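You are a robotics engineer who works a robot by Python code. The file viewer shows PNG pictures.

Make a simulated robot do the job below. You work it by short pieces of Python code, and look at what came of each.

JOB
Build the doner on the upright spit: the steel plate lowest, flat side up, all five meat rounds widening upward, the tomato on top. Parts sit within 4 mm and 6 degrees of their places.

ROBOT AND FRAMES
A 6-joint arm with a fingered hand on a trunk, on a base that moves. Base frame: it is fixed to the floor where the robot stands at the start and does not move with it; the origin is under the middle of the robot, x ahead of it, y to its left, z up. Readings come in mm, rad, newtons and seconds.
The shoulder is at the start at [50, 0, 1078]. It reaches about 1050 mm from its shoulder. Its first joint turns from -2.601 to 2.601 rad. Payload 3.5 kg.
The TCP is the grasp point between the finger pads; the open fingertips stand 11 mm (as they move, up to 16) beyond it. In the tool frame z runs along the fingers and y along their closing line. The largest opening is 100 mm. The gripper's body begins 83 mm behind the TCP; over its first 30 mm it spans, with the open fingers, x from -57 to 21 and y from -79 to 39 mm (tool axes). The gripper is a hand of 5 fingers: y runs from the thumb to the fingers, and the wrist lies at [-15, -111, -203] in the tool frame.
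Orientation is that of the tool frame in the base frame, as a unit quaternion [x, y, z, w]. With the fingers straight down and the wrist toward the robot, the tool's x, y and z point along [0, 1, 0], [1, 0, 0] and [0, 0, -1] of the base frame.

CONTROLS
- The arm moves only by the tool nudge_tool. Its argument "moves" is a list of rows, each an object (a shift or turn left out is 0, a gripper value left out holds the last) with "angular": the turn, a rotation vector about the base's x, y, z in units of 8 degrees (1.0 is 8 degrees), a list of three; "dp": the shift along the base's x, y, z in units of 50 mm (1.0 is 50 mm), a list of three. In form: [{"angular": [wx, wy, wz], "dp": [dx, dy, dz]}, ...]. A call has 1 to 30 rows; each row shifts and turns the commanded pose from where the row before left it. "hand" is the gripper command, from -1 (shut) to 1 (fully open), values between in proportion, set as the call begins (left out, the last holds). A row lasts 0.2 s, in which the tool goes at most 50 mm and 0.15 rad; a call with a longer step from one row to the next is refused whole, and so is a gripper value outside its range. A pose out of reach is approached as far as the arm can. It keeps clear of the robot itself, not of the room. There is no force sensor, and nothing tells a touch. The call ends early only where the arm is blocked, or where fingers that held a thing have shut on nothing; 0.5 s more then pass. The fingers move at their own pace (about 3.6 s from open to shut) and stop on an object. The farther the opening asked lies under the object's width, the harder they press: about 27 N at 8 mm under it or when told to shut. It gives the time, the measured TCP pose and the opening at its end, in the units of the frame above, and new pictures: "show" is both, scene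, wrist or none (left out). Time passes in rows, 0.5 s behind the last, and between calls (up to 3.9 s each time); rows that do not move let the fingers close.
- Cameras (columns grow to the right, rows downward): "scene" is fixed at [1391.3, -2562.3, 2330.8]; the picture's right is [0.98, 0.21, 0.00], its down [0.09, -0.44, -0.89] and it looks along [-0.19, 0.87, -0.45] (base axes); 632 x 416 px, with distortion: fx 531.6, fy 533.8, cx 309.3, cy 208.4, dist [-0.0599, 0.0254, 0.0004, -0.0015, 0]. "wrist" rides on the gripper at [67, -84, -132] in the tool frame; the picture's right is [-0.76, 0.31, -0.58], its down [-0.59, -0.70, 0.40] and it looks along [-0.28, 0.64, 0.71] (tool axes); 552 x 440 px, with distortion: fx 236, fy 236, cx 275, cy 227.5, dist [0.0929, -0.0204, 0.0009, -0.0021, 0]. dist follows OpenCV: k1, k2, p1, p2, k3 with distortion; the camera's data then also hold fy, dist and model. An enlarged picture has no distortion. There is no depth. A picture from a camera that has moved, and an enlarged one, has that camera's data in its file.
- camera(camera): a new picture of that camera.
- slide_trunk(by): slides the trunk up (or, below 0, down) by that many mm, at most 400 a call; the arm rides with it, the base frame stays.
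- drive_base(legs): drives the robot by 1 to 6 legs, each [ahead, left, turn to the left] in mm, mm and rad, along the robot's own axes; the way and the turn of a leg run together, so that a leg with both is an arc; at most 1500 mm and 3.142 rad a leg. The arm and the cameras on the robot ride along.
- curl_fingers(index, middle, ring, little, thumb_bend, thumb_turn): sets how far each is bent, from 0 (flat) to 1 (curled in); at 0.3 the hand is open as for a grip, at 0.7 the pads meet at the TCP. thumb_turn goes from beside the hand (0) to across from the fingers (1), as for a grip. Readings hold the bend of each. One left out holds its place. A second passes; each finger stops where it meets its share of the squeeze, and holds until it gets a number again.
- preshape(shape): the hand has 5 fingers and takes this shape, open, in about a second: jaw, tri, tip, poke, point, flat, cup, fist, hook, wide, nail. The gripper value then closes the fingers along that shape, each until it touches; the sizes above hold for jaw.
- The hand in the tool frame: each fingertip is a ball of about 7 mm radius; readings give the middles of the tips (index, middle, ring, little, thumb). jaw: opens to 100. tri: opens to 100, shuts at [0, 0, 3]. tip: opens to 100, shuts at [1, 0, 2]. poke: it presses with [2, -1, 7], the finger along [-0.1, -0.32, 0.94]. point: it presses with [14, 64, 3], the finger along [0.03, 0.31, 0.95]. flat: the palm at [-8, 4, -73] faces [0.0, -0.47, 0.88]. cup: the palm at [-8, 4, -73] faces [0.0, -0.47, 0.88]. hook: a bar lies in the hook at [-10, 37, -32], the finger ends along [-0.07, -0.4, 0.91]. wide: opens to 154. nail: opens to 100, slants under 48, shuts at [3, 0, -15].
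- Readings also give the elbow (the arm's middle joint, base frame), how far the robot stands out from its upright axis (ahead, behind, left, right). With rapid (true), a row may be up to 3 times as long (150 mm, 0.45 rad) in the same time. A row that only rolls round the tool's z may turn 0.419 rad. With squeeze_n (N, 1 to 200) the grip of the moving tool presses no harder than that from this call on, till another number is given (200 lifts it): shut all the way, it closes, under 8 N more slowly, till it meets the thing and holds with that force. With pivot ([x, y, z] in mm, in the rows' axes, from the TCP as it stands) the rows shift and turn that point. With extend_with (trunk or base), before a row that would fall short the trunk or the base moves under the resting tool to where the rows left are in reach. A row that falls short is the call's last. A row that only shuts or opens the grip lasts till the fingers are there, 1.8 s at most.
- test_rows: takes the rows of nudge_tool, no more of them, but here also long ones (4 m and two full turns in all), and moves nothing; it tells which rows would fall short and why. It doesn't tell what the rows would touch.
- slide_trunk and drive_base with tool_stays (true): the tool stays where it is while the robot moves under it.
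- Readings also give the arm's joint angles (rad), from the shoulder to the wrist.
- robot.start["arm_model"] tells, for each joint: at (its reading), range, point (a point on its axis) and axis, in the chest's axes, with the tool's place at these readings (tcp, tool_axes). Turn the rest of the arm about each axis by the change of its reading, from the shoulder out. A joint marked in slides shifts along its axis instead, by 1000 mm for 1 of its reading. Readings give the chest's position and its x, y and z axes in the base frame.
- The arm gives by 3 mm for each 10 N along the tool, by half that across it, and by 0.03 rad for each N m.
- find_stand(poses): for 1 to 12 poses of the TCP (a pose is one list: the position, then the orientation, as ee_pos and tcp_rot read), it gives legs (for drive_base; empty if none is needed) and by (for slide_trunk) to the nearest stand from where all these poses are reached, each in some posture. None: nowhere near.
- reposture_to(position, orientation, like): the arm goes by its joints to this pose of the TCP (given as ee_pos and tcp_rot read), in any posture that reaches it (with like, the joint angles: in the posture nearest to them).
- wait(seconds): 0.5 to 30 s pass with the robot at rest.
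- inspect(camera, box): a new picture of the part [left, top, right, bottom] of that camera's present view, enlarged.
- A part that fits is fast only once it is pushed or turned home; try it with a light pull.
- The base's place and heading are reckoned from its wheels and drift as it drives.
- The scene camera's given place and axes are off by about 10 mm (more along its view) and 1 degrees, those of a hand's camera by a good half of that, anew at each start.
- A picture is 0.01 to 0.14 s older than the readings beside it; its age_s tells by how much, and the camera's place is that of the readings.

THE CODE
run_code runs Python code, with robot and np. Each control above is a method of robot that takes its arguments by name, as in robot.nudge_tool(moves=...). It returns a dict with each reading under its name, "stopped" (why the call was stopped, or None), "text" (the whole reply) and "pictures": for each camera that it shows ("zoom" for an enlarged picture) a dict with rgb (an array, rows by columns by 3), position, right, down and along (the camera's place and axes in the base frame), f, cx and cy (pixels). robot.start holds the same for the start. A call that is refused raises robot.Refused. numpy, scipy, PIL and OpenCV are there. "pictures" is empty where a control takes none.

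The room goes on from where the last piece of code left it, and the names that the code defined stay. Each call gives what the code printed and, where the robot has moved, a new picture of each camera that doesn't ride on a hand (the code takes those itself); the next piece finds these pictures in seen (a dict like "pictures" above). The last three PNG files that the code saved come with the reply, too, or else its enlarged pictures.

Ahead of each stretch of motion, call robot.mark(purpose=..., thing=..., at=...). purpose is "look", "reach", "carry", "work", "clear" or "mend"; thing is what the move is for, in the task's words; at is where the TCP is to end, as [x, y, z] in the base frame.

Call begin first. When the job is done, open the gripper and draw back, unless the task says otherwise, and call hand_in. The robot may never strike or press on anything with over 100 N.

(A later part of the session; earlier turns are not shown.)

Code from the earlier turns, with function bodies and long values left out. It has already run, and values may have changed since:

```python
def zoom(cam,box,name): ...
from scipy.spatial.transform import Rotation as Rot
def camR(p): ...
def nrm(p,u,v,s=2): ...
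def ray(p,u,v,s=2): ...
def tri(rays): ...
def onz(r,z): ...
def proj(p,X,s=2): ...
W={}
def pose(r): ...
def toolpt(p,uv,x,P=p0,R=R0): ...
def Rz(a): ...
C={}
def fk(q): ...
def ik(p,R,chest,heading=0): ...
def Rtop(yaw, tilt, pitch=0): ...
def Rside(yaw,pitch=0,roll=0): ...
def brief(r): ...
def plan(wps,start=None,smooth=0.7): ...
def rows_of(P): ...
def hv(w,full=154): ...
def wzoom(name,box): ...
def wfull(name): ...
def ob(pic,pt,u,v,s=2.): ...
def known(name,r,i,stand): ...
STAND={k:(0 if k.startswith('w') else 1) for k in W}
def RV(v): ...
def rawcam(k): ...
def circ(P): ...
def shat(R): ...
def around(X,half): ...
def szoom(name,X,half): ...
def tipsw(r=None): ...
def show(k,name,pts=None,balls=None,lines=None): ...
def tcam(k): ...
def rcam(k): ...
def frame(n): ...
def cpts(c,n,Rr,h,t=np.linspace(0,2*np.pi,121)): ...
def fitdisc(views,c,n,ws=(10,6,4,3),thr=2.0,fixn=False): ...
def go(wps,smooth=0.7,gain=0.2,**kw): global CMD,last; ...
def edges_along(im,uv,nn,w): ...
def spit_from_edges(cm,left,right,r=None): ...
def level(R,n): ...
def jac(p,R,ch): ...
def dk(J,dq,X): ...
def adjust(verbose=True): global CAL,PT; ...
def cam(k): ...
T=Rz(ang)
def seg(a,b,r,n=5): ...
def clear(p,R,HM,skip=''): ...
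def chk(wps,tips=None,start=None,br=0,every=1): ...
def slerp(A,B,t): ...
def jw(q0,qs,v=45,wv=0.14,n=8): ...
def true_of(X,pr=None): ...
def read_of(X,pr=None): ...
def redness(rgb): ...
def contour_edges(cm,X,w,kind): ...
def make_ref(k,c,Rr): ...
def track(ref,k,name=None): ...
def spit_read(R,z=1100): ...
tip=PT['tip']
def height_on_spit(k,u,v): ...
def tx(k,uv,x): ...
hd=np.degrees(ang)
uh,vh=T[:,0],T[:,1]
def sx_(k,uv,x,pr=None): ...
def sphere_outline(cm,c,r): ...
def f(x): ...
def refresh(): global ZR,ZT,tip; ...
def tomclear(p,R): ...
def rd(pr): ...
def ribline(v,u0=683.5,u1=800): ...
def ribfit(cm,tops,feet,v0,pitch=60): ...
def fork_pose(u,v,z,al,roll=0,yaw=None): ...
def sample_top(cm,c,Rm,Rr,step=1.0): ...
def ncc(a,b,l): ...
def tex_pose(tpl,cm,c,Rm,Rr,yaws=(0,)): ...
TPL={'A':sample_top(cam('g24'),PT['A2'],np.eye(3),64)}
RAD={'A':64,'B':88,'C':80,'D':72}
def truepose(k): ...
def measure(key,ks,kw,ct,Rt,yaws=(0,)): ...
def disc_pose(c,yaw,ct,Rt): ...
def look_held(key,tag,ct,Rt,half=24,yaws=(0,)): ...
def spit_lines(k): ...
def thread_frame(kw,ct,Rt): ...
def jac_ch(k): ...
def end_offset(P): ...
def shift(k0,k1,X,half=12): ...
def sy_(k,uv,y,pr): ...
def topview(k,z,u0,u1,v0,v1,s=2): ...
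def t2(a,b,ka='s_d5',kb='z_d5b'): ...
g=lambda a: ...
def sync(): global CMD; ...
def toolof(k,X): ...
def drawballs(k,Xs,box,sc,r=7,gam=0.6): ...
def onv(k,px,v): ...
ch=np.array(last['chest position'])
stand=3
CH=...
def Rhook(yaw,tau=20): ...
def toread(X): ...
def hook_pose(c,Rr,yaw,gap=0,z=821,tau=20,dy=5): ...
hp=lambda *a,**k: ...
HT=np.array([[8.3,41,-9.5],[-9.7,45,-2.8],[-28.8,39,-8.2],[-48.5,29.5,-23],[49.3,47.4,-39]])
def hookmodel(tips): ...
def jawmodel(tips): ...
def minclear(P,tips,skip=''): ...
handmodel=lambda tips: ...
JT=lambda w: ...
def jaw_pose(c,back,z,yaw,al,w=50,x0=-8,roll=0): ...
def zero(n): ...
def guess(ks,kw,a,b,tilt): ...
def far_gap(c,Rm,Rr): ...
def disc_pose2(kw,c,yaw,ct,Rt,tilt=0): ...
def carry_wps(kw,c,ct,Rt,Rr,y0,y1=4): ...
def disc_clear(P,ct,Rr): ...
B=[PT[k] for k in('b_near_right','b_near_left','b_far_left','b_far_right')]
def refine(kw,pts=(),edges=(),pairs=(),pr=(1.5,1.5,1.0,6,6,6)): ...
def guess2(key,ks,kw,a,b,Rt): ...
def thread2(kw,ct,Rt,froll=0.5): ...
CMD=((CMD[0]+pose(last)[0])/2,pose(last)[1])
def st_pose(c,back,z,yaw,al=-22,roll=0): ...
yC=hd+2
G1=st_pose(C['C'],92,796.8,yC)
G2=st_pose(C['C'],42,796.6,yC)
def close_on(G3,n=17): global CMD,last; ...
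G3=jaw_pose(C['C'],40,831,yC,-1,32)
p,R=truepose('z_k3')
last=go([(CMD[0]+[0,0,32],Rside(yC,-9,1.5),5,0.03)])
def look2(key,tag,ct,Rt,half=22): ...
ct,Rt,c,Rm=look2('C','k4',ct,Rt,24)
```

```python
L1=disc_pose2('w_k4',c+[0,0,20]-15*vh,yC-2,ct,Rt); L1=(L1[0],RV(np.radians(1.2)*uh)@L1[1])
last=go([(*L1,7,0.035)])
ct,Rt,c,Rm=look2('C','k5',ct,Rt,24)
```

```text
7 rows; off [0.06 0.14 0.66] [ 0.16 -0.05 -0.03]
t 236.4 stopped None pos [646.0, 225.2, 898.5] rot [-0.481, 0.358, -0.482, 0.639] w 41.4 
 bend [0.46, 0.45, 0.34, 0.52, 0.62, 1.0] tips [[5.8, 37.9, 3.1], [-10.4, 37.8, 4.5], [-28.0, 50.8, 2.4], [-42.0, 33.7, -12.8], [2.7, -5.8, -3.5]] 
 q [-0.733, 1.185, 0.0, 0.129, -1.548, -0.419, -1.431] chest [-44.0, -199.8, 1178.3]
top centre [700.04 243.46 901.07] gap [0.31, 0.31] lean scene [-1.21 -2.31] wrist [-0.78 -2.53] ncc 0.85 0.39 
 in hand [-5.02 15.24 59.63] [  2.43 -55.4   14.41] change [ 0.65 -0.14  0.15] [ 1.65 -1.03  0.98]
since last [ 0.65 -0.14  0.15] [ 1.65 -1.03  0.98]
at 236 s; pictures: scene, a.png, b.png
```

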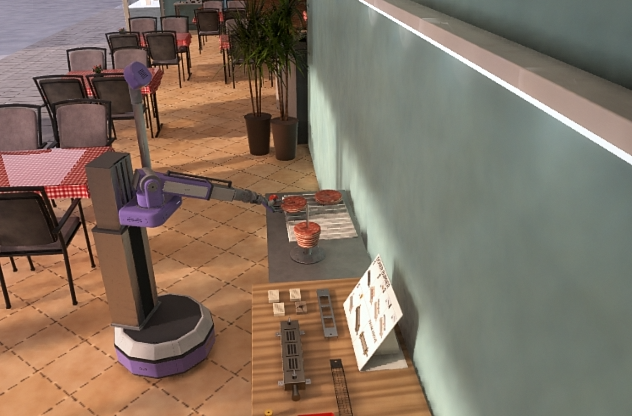

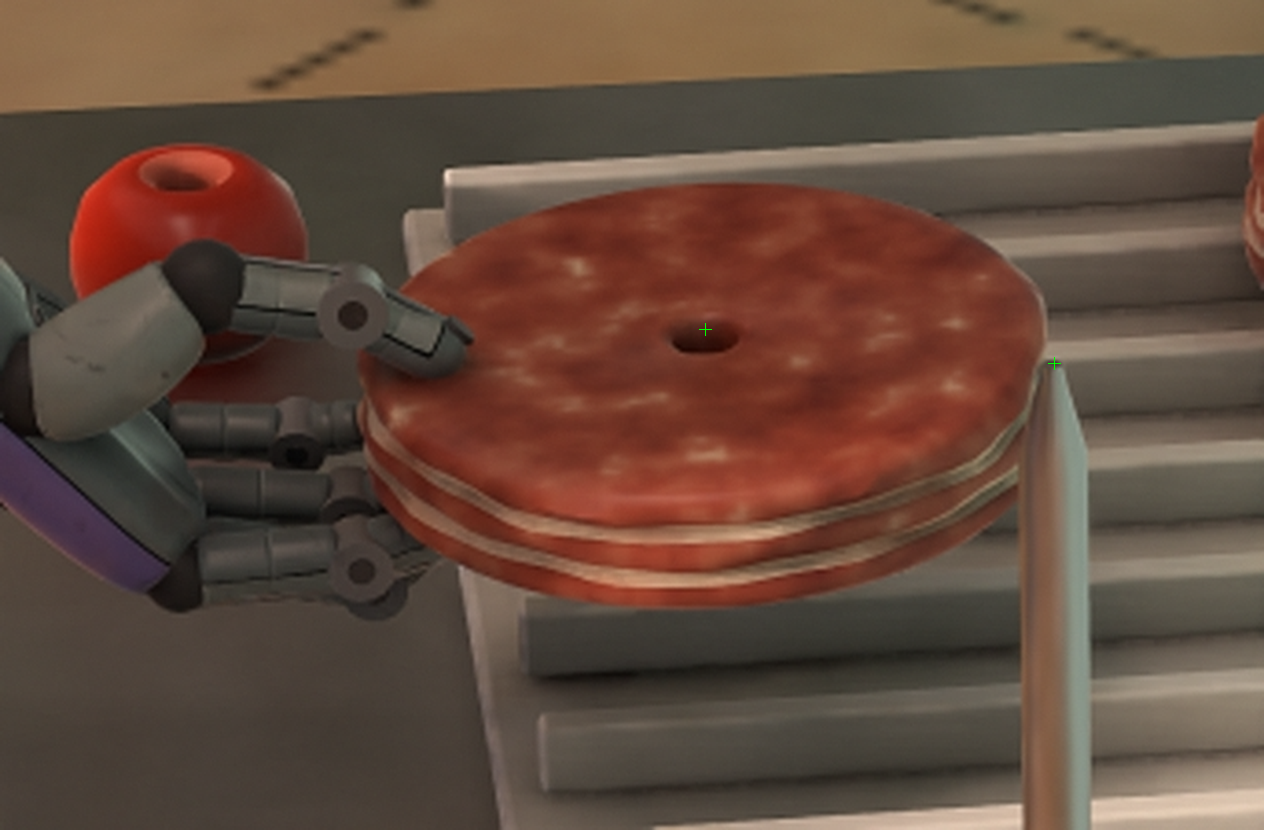

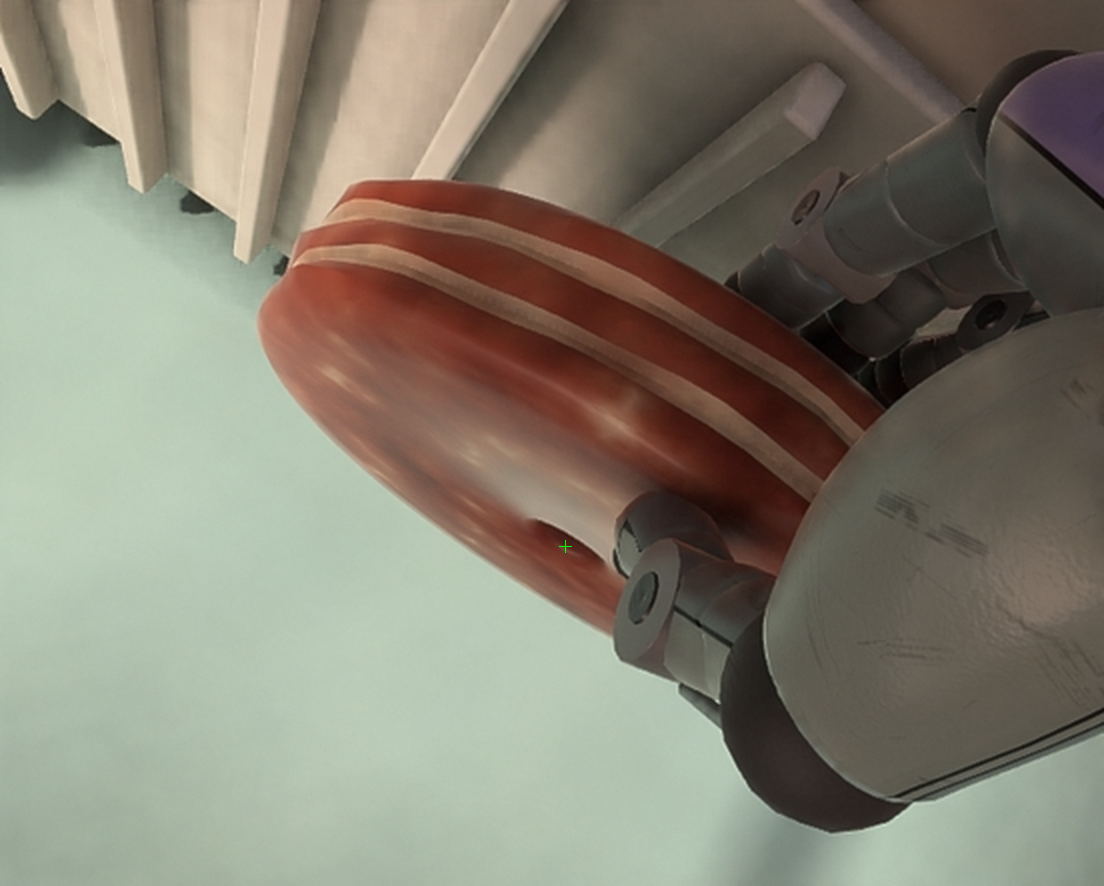

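```python
ON=['B']
Rt2=RV(np.radians([0,0,-1.5]))@Rt; print(Rt2[:,2]*57.3)
wps=carry_wps('w_k5',c,ct,Rt2,90,yC-2,-8); P=plan(wps,CMD,1.2); dc=disc_clear(P,ct,80); print(len(P),dc,minclear(P,last['fingertips']))
Q=np.array([ik(p,R,ch)[0] for p,R in P]); print(Q.min(0),Q.max(0),np.abs(np.diff(Q,axis=0)).max(0))
assert Q[:,6].min()>-2.95 and dc>14 and len(P)<=31
last=go(wps,smooth=1.2)
ct,Rt,c,Rm=look2('C','k6',ct,Rt,28)
wzoom('z_k6s',[250,0,450,240]); show('z_k6s','c.png',B,None,spit_lines('z_k6s')); print(proj(cam('z_k6s'),np.array(B)))
```

```text
[  0.98 -55.45  14.41]
25 16.52853966762109 {'spit': 33}
[-0.73  1.18  0.    0.08 -1.55 -0.59 -2.43] [-0.2   1.62  0.    0.13 -0.66 -0.41 -1.43] [0.03 0.04 0.   0.01 0.09 0.02 0.09]
24 rows; off [0.09 0.2  1.03] [ 0.1  -0.09 -0.14]
t 242.1 stopped None pos [808.0, -128.7, 1143.2] rot [0.403, -0.459, 0.602, -0.514] w 43.4 
 bend [0.45, 0.44, 0.34, 0.4, 0.62, 1.0] tips [[4.7, 39.6, 4.4], [-11.5, 38.9, 5.3], [-28.0, 50.8, 2.4], [-43.0, 44.9, -16.1], [2.5, -5.3, -3.5]] 
 q [-0.204, 1.606, 0.0, 0.113, -0.663, -0.546, -2.428] chest [-42.5, -200.2, 1178.9]
top centre [ 864.62 -135.17 1143.51] gap [0.16, 0.16] lean scene [-1.89 -1.68] wrist [-1.76 -1.87] ncc 0.85 0.7 
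 in hand [-5.64 14.16 59.14] [  2.87 -55.76  12.88] change [-0.58 -0.13  0.86] [-1.42 -0.17  0.49]
since last [-0.61 -1.09 -0.49] [ 1.58 -0.16  0.49]
[[429.09 364.12]
 [515.43  57.97]
 [840.5  179.01]
 [668.26 465.48]]
at 242 s; pictures: scene, a.png, b.png, c.png
```

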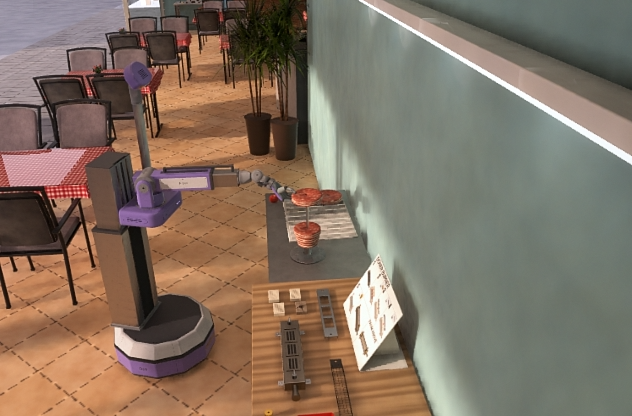

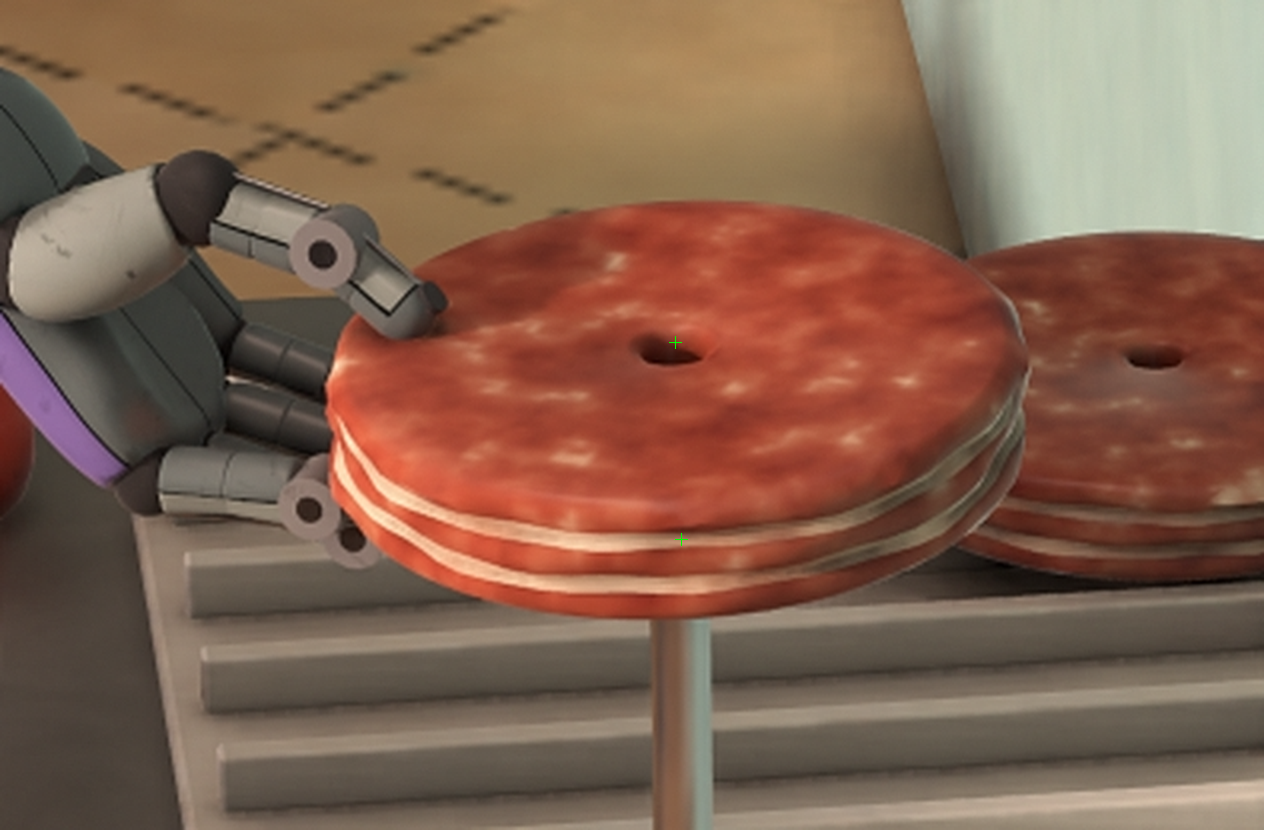

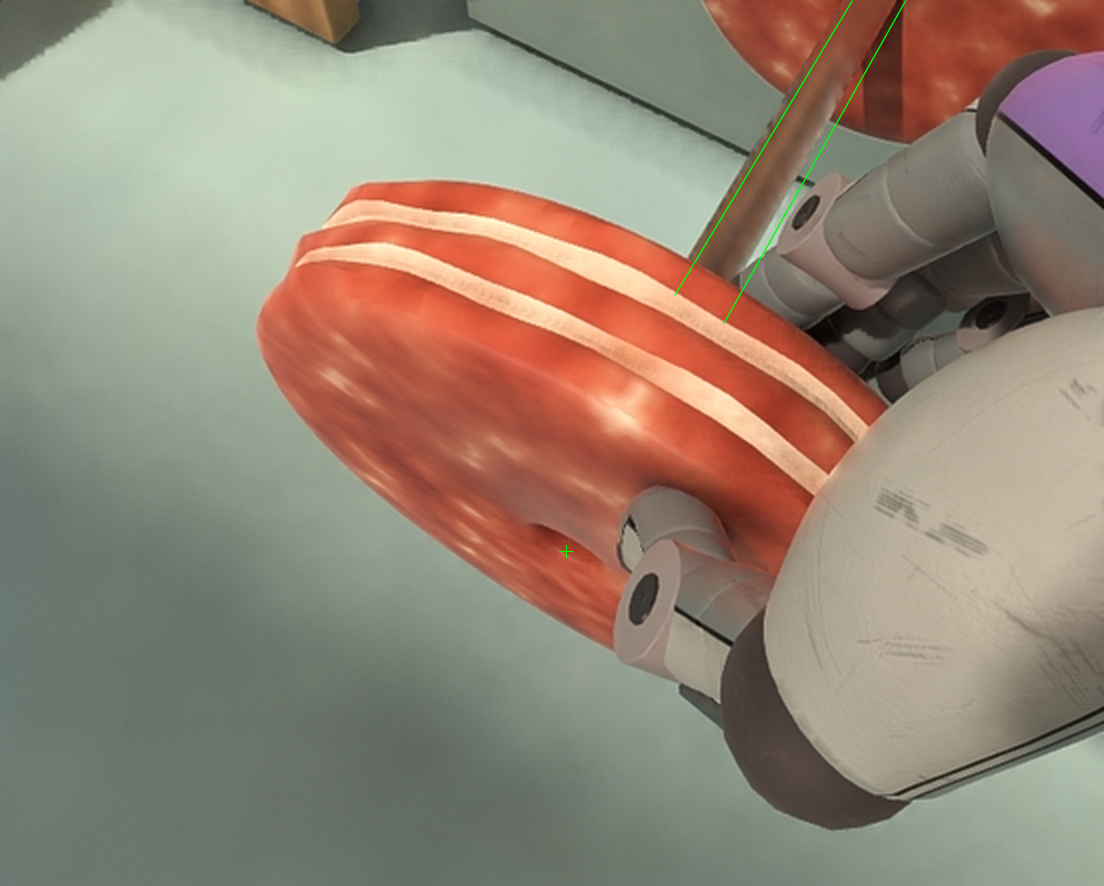

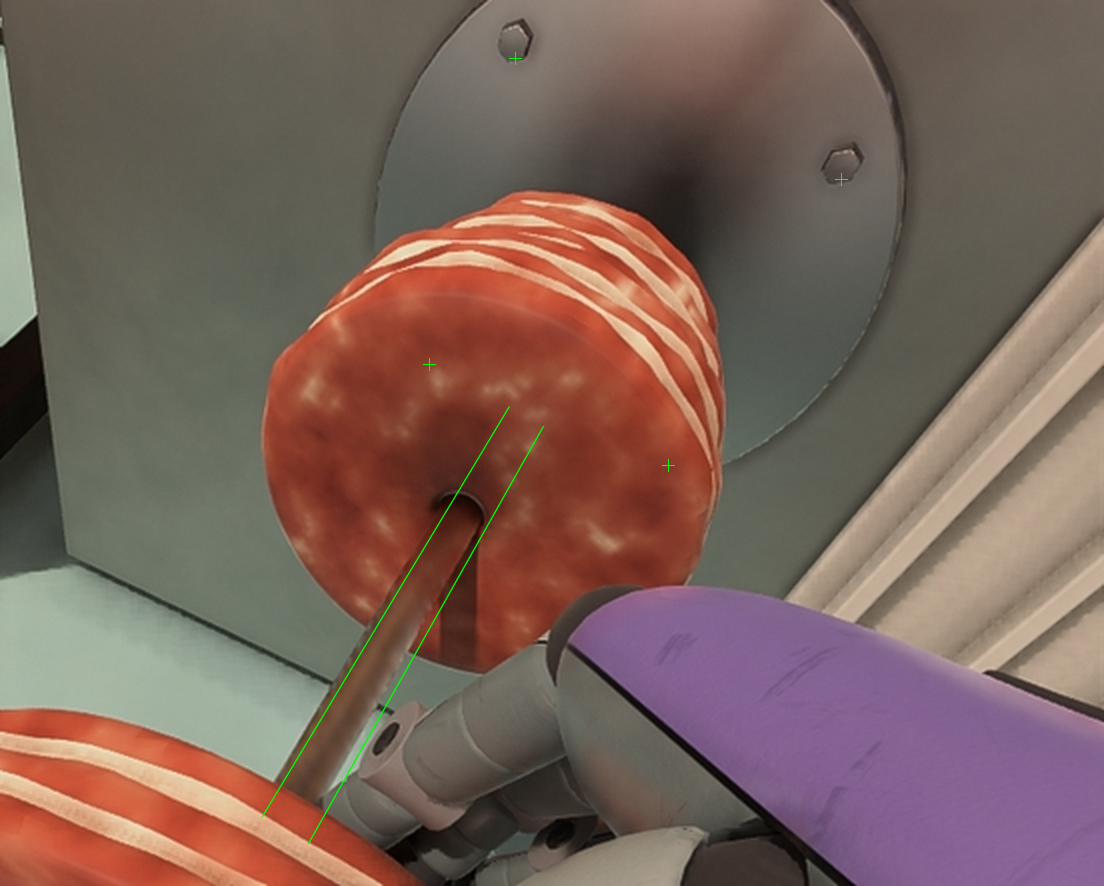

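```python
CAL['V'][tuple(W['w_k6'][0])]=CAL['V'][tuple(W['w_j8'][0])]
ct,Rt,c,Rm=measure('C','s_k6','w_k6',ct,Rt); print(c-32*Rm[:,2]-tip)
at=thread2('w_k6',ct,Rt,0.4); CMD=((CMD[0]+pose(last)[0])/2,pose(last)[1])
print(at(1133)[0]-pose(last)[0])
assert np.linalg.norm((at(1133)[0]-pose(last)[0])[:2])<6
last=go([(*at(1131),6,0.04),(*at(1062),9)])
szoom('s_k7',np.r_[tip[:2],1050]-[30,0,0],28); show('s_k7','a.png')
```

```text
top centre [ 864.33 -133.2  1143.23] gap [0.8, 0.8] lean scene [-1.94 -1.73] wrist [-1.86 -2.08] ncc 0.85 0.7 
 in hand [-5.07 14.12 57.79] [  2.61 -55.73  13.07] change [ 0.57 -0.04 -1.35] [-0.2   0.26 -0.32]
[-0.53  4.37 17.41]
[ 1.51 -3.93 -8.46]
13 rows; off [-0.01  0.83 -0.64] [-0.32  0.07  0.09]
t 245.0 stopped None pos [809.5, -131.8, 1063.1] rot [0.417, -0.462, 0.599, -0.504] w 43.4 
 bend [0.45, 0.44, 0.34, 0.4, 0.64, 1.0] tips [[6.1, 38.2, 3.9], [-11.5, 38.9, 5.3], [-28.0, 50.8, 2.4], [-43.0, 44.9, -16.1], [2.4, -4.9, -3.0]] 
 q [-0.197, 1.484, 0.0, 0.119, -0.766, -0.476, -2.32] chest [-42.5, -200.3, 1178.9]
at 245 s; pictures: scene, a.png
```

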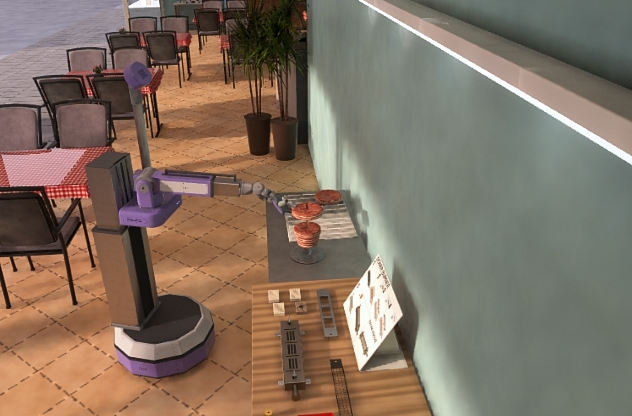

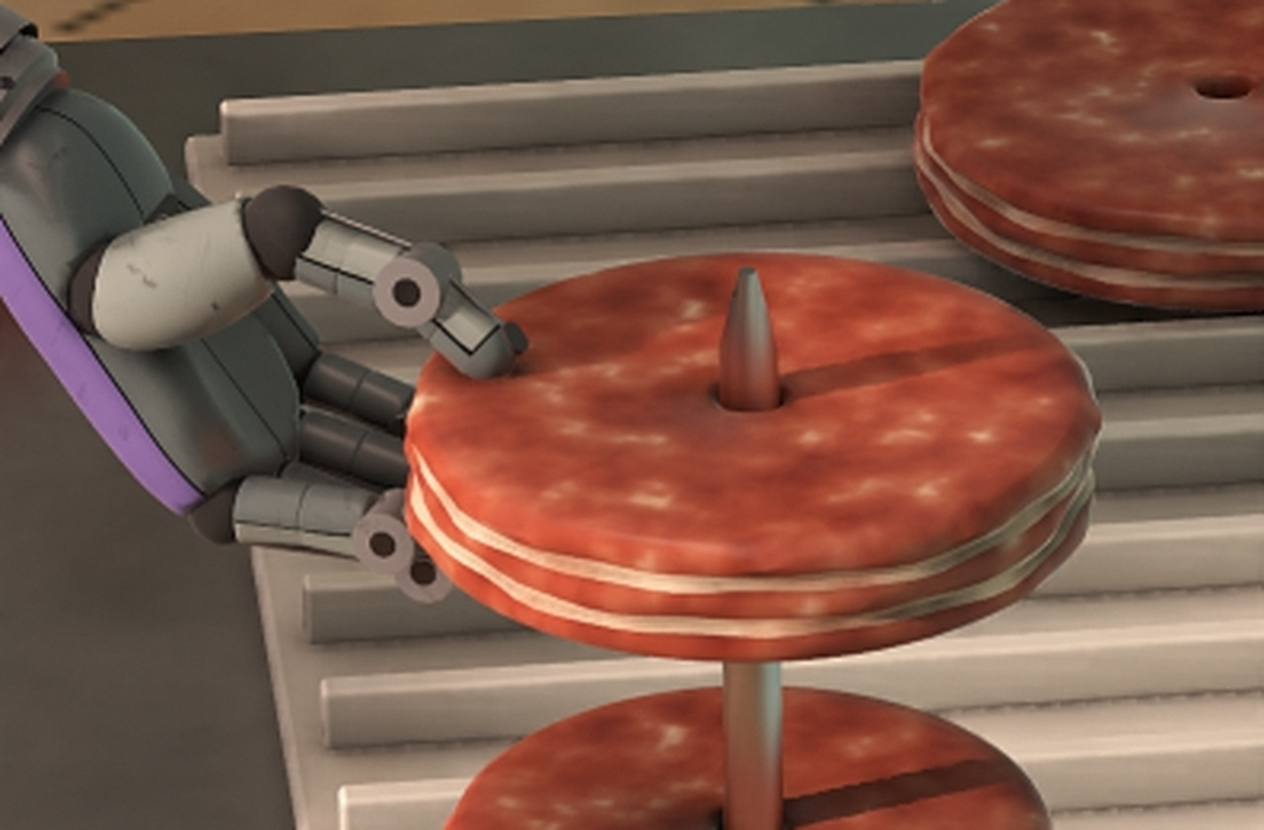

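```python
last=go([(*at(1016),16)])
szoom('s_k8',np.r_[tip[:2],985]-[30,0,0],28); show('s_k8','c.png')
if abs(pose(last)[0][2]-CMD[0][2])<2:
    robot.mark(purpose='clear',thing='fourth meat round',at=[float(x) for x in at(1011,58)[0]])
    last=robot.curl_fingers(thumb_bend=0.55); brief(last)
    last=go([(*at(1012,20),10),(*at(1011,58),10)])
szoom('s_k9',np.r_[tip[:2],950]-[30,0,0],30); show('s_k9','a.png',[np.r_[tip[:2],979.3]])
```

```text
6 rows; off [ 0.19 -0.07 -0.54] [-0.35  0.07  0.32]
t 246.5 stopped None pos [809.7, -132.7, 1017.2] rot [0.418, -0.461, 0.598, -0.505] w 43.4 
 bend [0.45, 0.44, 0.34, 0.4, 0.64, 1.0] tips [[4.7, 39.0, 4.2], [-11.5, 38.9, 5.3], [-28.0, 50.8, 2.4], [-43.0, 44.9, -16.1], [2.4, -4.9, -3.0]] 
 q [-0.199, 1.407, 0.0, 0.126, -0.887, -0.424, -2.187] chest [-42.5, -200.3, 1178.9]
t 247.5 stopped None pos [807.3, -131.9, 1016.3] rot [0.418, -0.462, 0.598, -0.504] w 43.4 
 bend [0.43, 0.42, 0.34, 0.4, 0.57, 1.0] tips [[4.7, 41.4, 2.9], [-11.7, 42.0, 5.2], [-28.0, 50.8, 2.4], [-43.0, 44.9, -16.1], [0.0, -16.1, -3.1]] 
 q [-0.197, 1.407, 0.0, 0.124, -0.881, -0.424, -2.192] chest [-44.8, -200.7, 1178.2]
9 rows; off [-0.37 -0.92 -1.44] [-0.39  0.01  0.14]
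t 250.4 stopped None pos [751.7, -125.5, 1011.3] rot [0.417, -0.461, 0.599, -0.504] w 50.3 
 bend [0.45, 0.44, 0.34, 0.4, 0.45, 1.0] tips [[5.0, 39.4, 3.2], [-12.0, 38.9, 5.2], [-28.0, 50.8, 2.4], [-43.0, 44.9, -16.1], [-1.6, -26.0, 3.5]] 
 q [-0.232, 1.381, 0.0, 0.073, -0.972, -0.433, -2.087] chest [-45.1, -200.8, 1178.2]
at 250 s; pictures: scene, c.png, a.png
```

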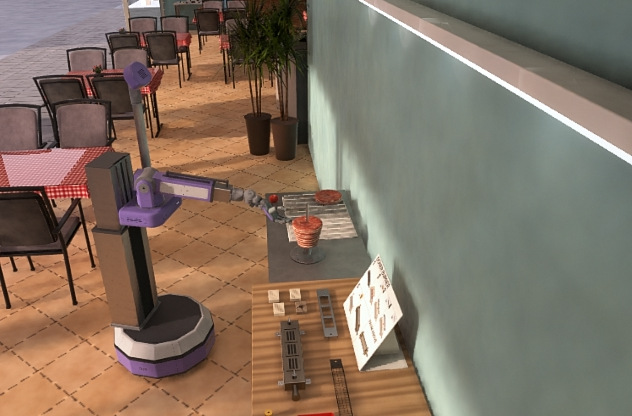

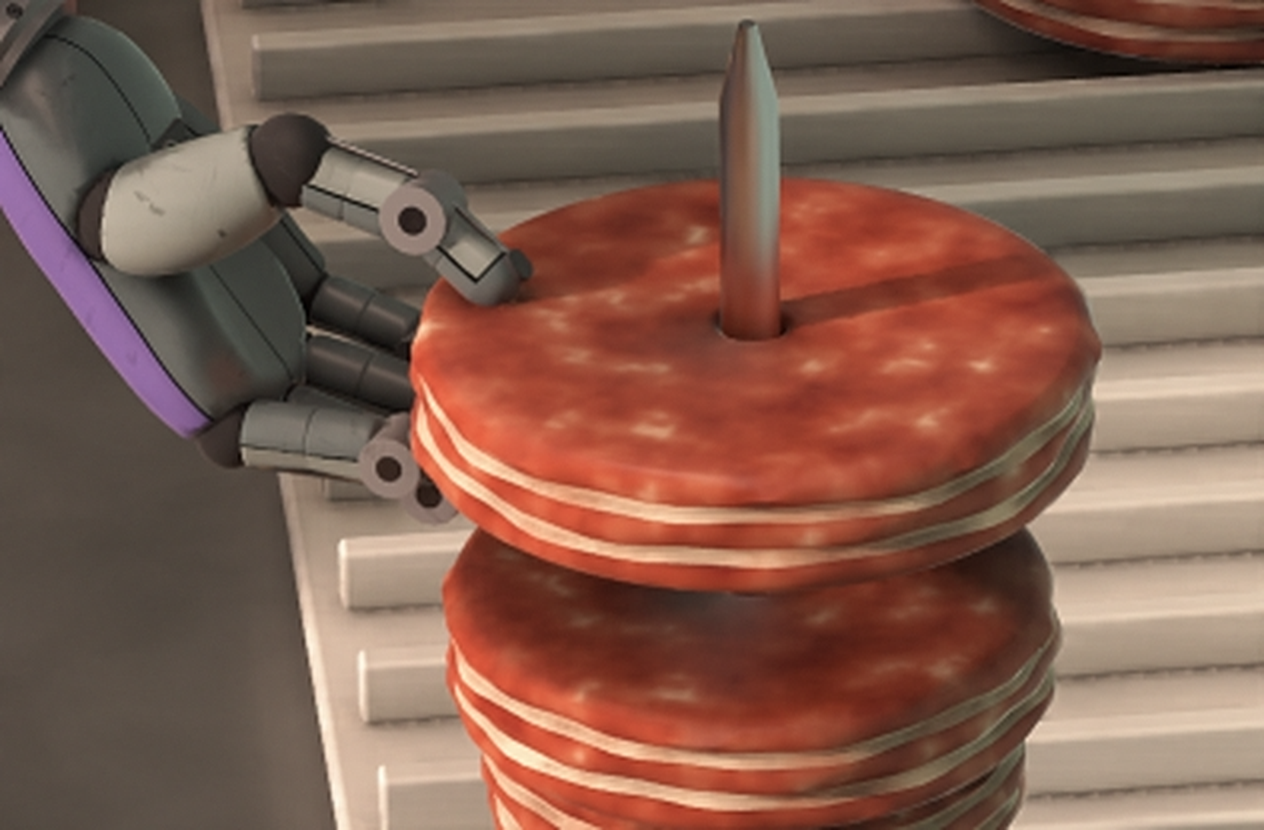

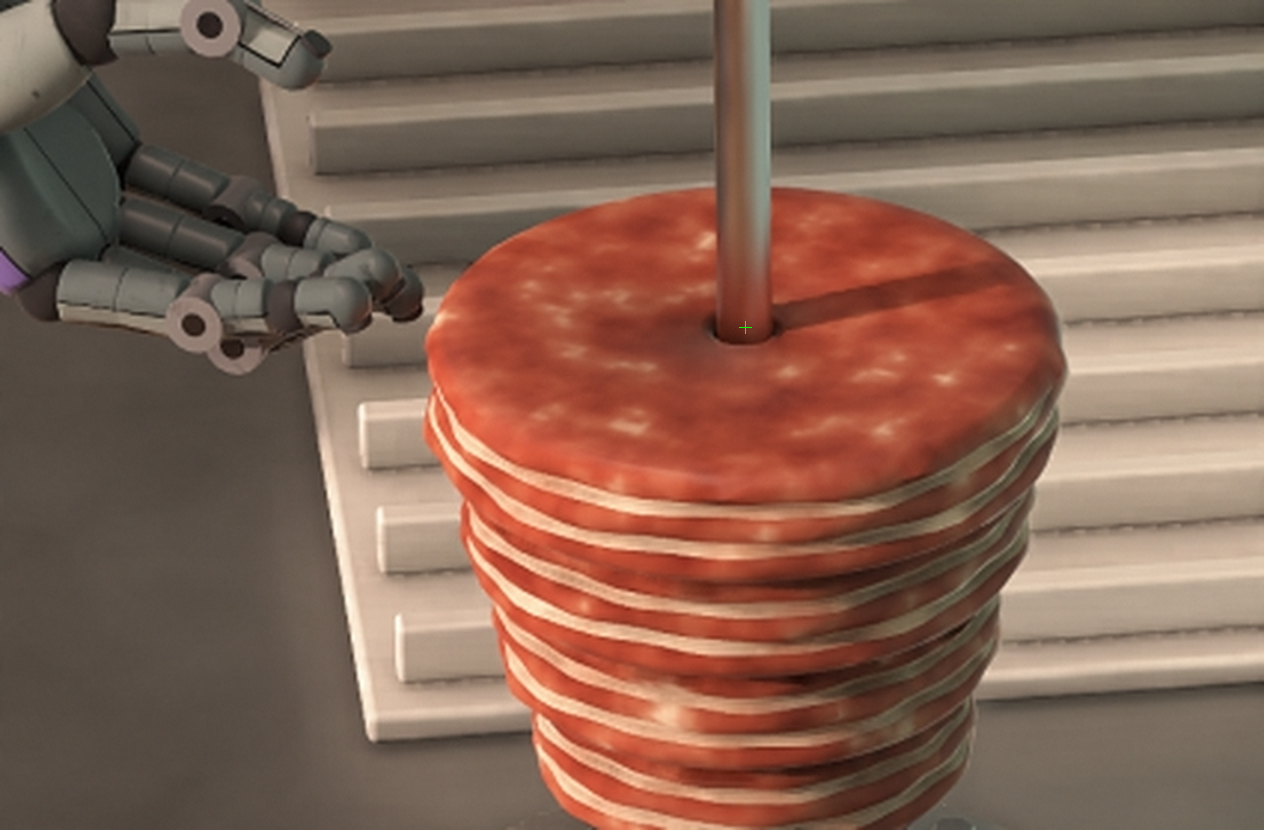

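```python
STACK=[(65,918),(73,950),(81,982)]
szoom('s_b0',T@[850,200,820],40); show('s_b0','a.png',[C['B']])
Bt=T@[714,168,838.7]; dB=(C['B']-Bt); LB=np.linalg.norm(dB); dB/=LB; print(LB,np.degrees(np.arctan2(dB[1],dB[0])))
yH=hd+27; DRV=250*dB
H0=hp(C['B'],88,yH,11,868); H1=hp(C['B'],88,yH,11,822)
print(ik(*H0,ch+DRV)[0],ik(*H1,ch+DRV)[0],clear(*H1,handmodel(HT)),(ch+DRV)@T)
q0=ik(*CMD,ch)[0]; q1=ik(H0[0]-DRV,H0[1],ch)[0]; qm=q0+(q1-q0)*0.3; qm[3]=0.075; qm[0]-=0.05
wps=jw(q0,[qm,q1],v=45,wv=0.145,n=6); P=plan(wps,CMD); print(len(P),minclear(P,last['fingertips']))
for px in[(252,286),(251,415)]: print(onz(ray(cam('sc0'),*px,1),780)@T)
```

```text
270.2719383942852 31.010642010534053
[-0.69  1.35  0.    0.31  0.37 -0.38 -0.43] [-0.69  1.29  0.    0.33  0.43 -0.33 -0.49] {'table': 32, 'wall': 12, 'B': 14} [ 142.35 -117.15 1178.3 ]
24 {'stack': 12, 'B': 34}
[ 488.58 -648.99  780.  ]
[  492.91 -1463.2    780.  ]
at 250 s; pictures: a.png
```

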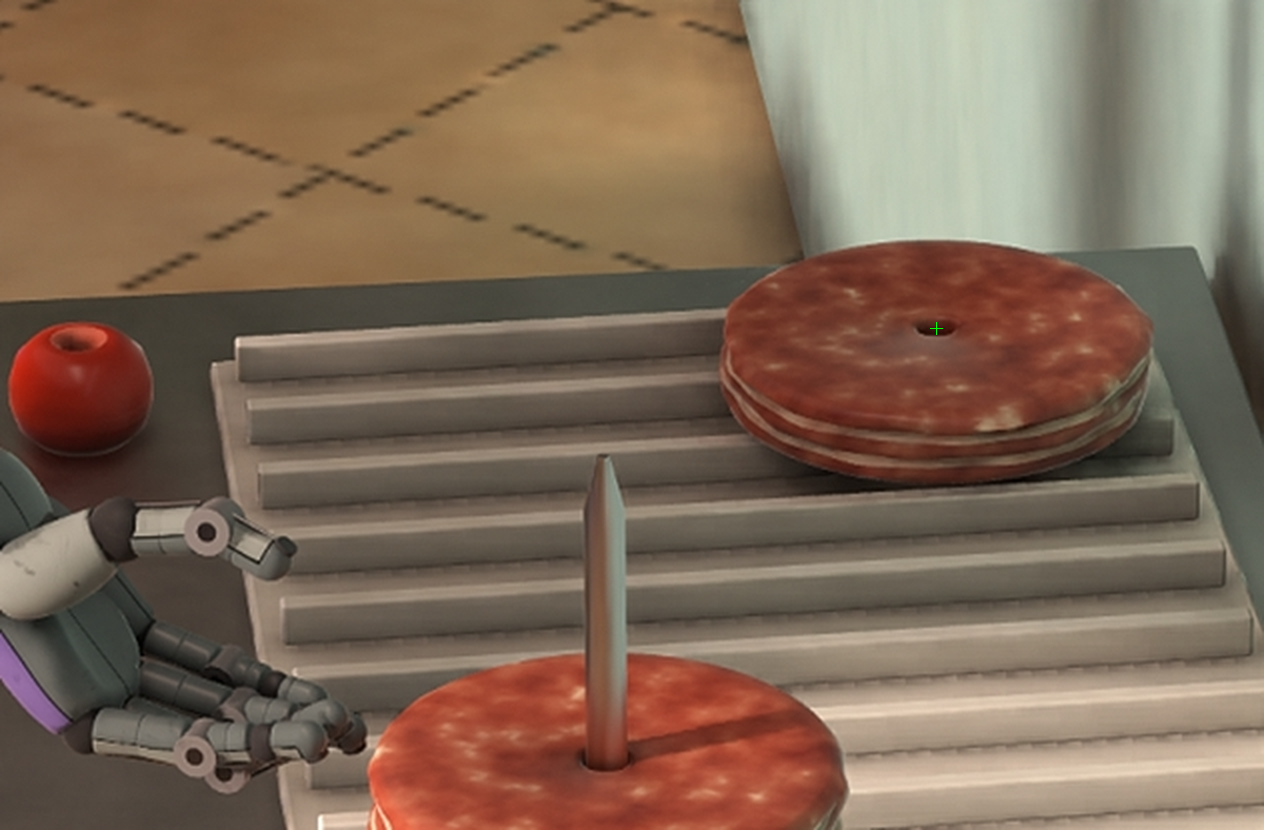

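```python
print('table back corner',onz(ray(cam('s_b0'),1195,247),782.5)@T)
DRV=270*dB
H0=hp(C['B'],88,yH,-8,868)
q1=ik(H0[0]-DRV,H0[1],ch)[0]; qm=q0+(q1-q0)*0.3; qm[3]=0.065; qm[0]-=0.05
wps=jw(q0,[qm,q1],v=45,wv=0.145,n=6); P=plan(wps,CMD); m=minclear(P,last['fingertips']); print(len(P),m); assert min(m.values())>=12
robot.mark(purpose='reach',thing='fifth meat round',at=[float(x) for x in H1[0]])
last=go(wps); last=robot.preshape(shape='hook'); brief(last)
def drive(d):
    global last,ch,stand,CMD
    for k in W: STAND.setdefault(k,stand)
    last=robot.drive_base(legs=[[float(d[0]),float(d[1]),0]]); brief(last); print(last['robot x, y, heading'])
    ch=np.array(last['chest position']); stand+=1; CH[stand]=ch; CAL['S']=np.vstack([CAL['S'],CAL['S'][-1]]); CMD=pose(last)
assert tipsw()[:,2].min()>858
drive(DRV)
szoom('s_b1',T@[1020,250,850],24); wfull('w_b1'); show('s_b1','a.png',[C['B']],true_of(tipsw())+np.r_[CAL['S'][stand][:2],0]); show('w_b1','b.png',[C['B']])
```

```text
table back corner [1111.91  421.38  782.5 ]
24 {'stack': 12}
23 rows; off [-0.28 -1.08 -0.35] [ 0.01 -0.18 -0.19]
t 255.4 stopped None pos [675.1, 408.3, 849.9] rot [0.349, 0.921, 0.163, 0.063] w 50.3 
 bend [0.45, 0.44, 0.34, 0.4, 0.45, 1.0] tips [[5.0, 39.4, 3.2], [-12.0, 38.9, 5.2], [-28.0, 50.8, 2.4], [-43.0, 44.9, -16.1], [-1.6, -26.0, 3.5]] 
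 q [-0.693, 1.337, 0.0, 0.274, 0.363, -0.367, -0.426] chest [-43.9, -199.0, 1178.8]
t 257.0 stopped None pos [675.2, 407.9, 849.9] rot [0.349, 0.921, 0.162, 0.064] w 40.0 
 bend [0.46, 0.37, 0.41, 0.54, 0.73, 0.16] tips [[7.6, 43.4, -9.1], [-11.6, 48.7, -1.9], [-29.3, 45.4, -8.1], [-49.6, 32.4, -22.2], [49.1, 48.4, -40.6]] 
 q [-0.691, 1.337, 0.0, 0.274, 0.361, -0.367, -0.428] chest [-43.9, -199.0, 1178.8]
t 258.9 stopped None pos [900.3, 549.2, 852.6] rot [0.346, 0.922, 0.162, 0.064] w 39.9 
 bend [0.48, 0.42, 0.47, 0.58, 0.73, 0.13] tips [[8.8, 41.2, -8.2], [-10.8, 44.9, -3.0], [-28.8, 38.5, -8.2], [-47.6, 29.1, -23.5], [49.1, 48.4, -40.6]] 
 q [-0.691, 1.339, 0.0, 0.274, 0.361, -0.368, -0.428] chest [185.7, -61.8, 1178.1]
[186.3, -62.9, 0.006]
at 259 s; pictures: scene, a.png, b.png
```

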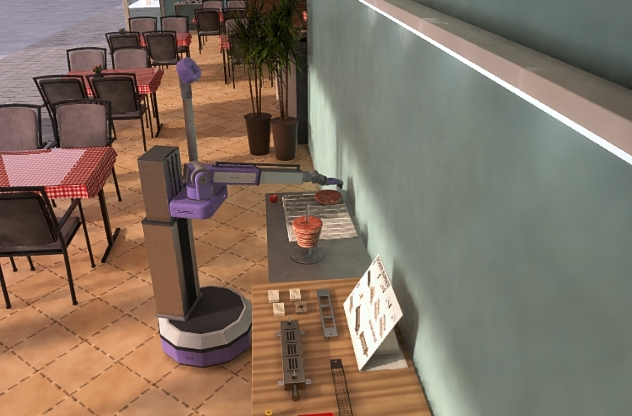

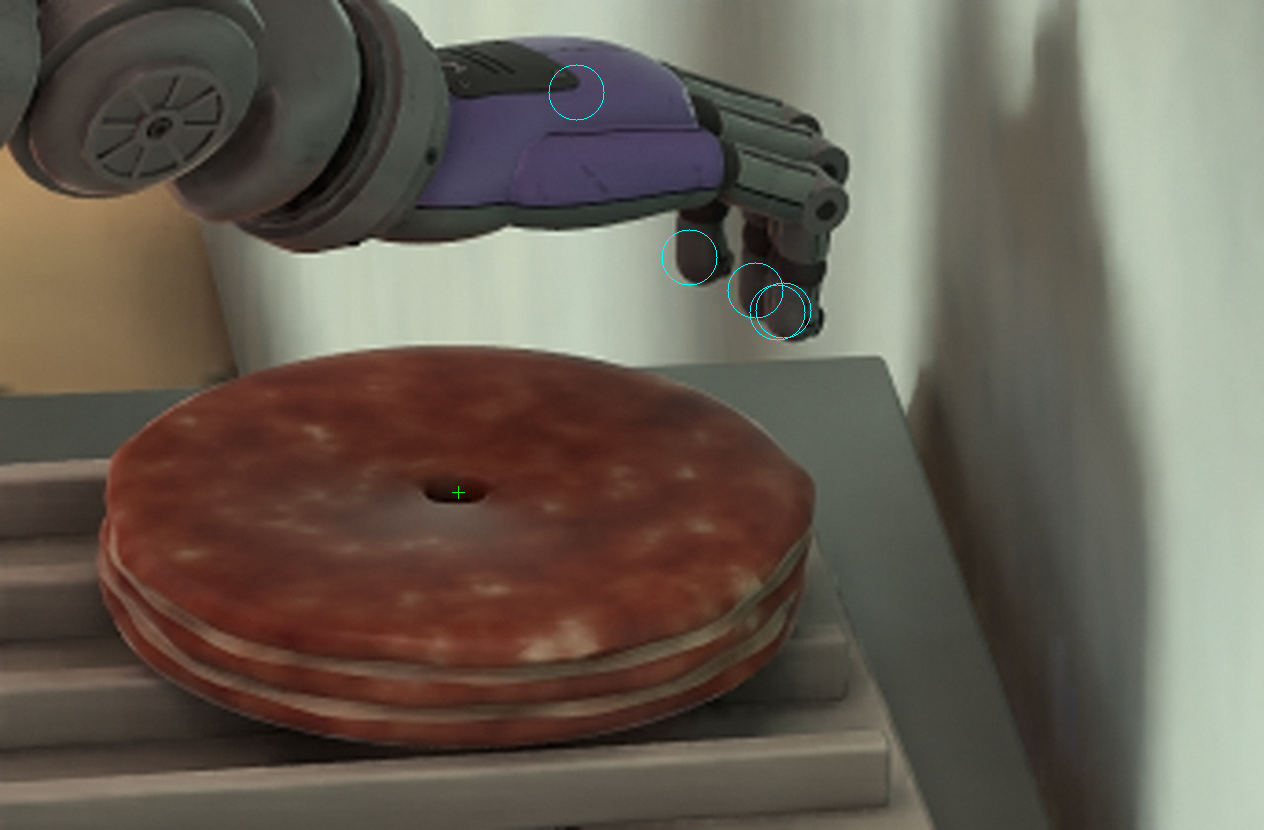

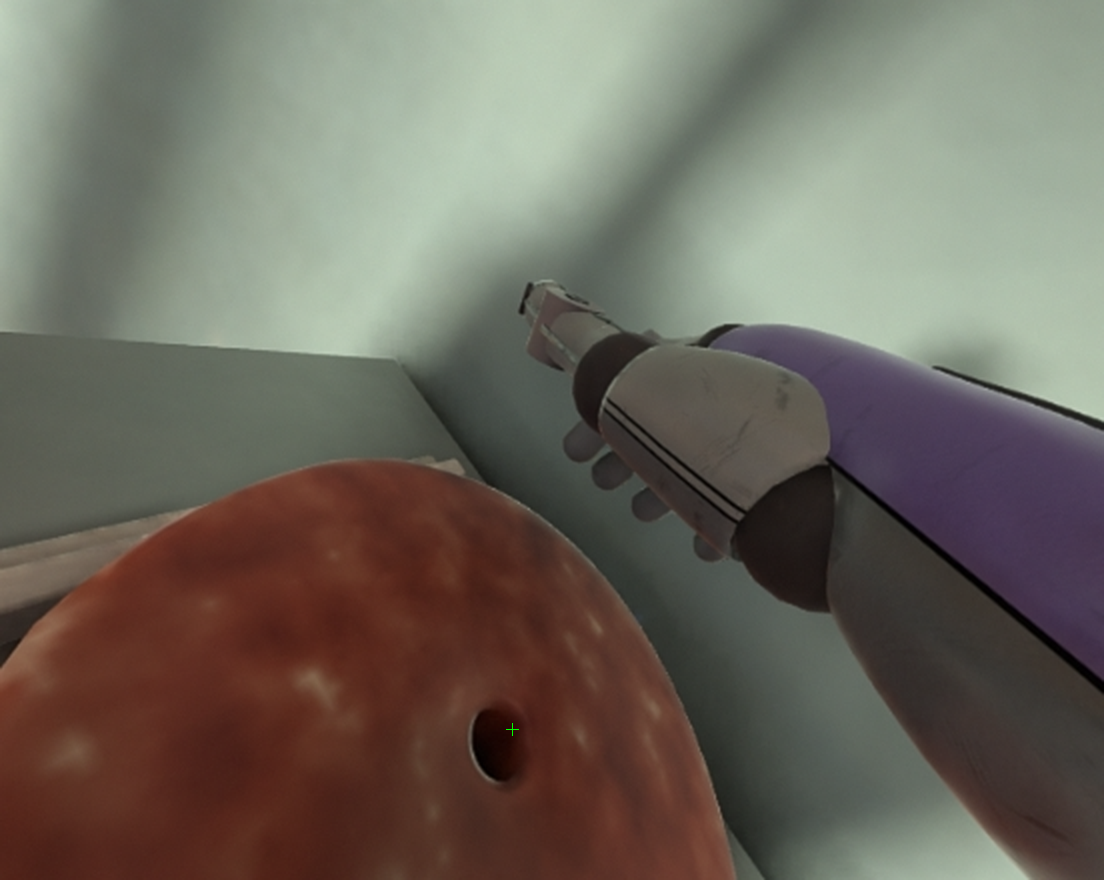

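```python
X=onz(ray(cam('w_b1'),498,744),838.3); d=C['B']-X; print(d@T); CAL['S'][stand,:2]+=d[:2]
H0=hp(C['B'],88,yH,10,855); H1=hp(C['B'],88,yH,10,822); H2=hp(C['B']-60*dB,88,yH,0,822)
print(ik(*H1,ch,0.006)[0])
last=go([(*H0,12),(*H1,11)],smooth=0.5)
if np.linalg.norm(pose(last)[0]-CMD[0])<3:
    robot.mark(purpose='work',thing='fifth meat round',at=[float(x) for x in hp(Bt,88,yH,0,822)[0]])
    last=go([(*H2,12)])
szoom('s_b2',T@[950,230,830],26); wfull('w_b2'); show('s_b2','a.png',[C['B']-60*dB]); show('w_b2','b.png',[C['B']-60*dB])
```

```text
[ 5.53 -0.03  0.4 ]
[-0.69  1.28  0.    0.3   0.42 -0.32 -0.49]
7 rows; off [-0.01  1.09 -1.98] [-0.17 -0.27  0.03]
t 260.8 stopped None pos [914.3, 560.6, 802.0] rot [0.347, 0.922, 0.162, 0.064] w 39.9 
 bend [0.48, 0.42, 0.47, 0.58, 0.73, 0.13] tips [[8.8, 41.2, -8.2], [-10.8, 44.9, -3.0], [-28.8, 38.5, -8.2], [-47.6, 29.1, -23.5], [49.1, 48.4, -40.6]] 
 q [-0.691, 1.283, 0.0, 0.304, 0.421, -0.318, -0.49] chest [185.8, -61.7, 1178.1]
9 rows; off [ 0.94  1.11 -1.08] [0.19 0.05 0.22]
t 263.1 stopped None pos [856.6, 522.8, 802.9] rot [0.346, 0.922, 0.164, 0.06] w 39.9 
 bend [0.48, 0.42, 0.47, 0.58, 0.73, 0.13] tips [[8.8, 41.2, -8.2], [-10.8, 44.9, -3.0], [-28.8, 38.5, -8.2], [-47.5, 29.0, -22.8], [49.1, 48.4, -40.6]] 
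 q [-0.7, 1.255, 0.0, 0.237, 0.457, -0.288, -0.518] chest [185.7, -61.6, 1178.1]
at 263 s; pictures: scene, a.png, b.png
```

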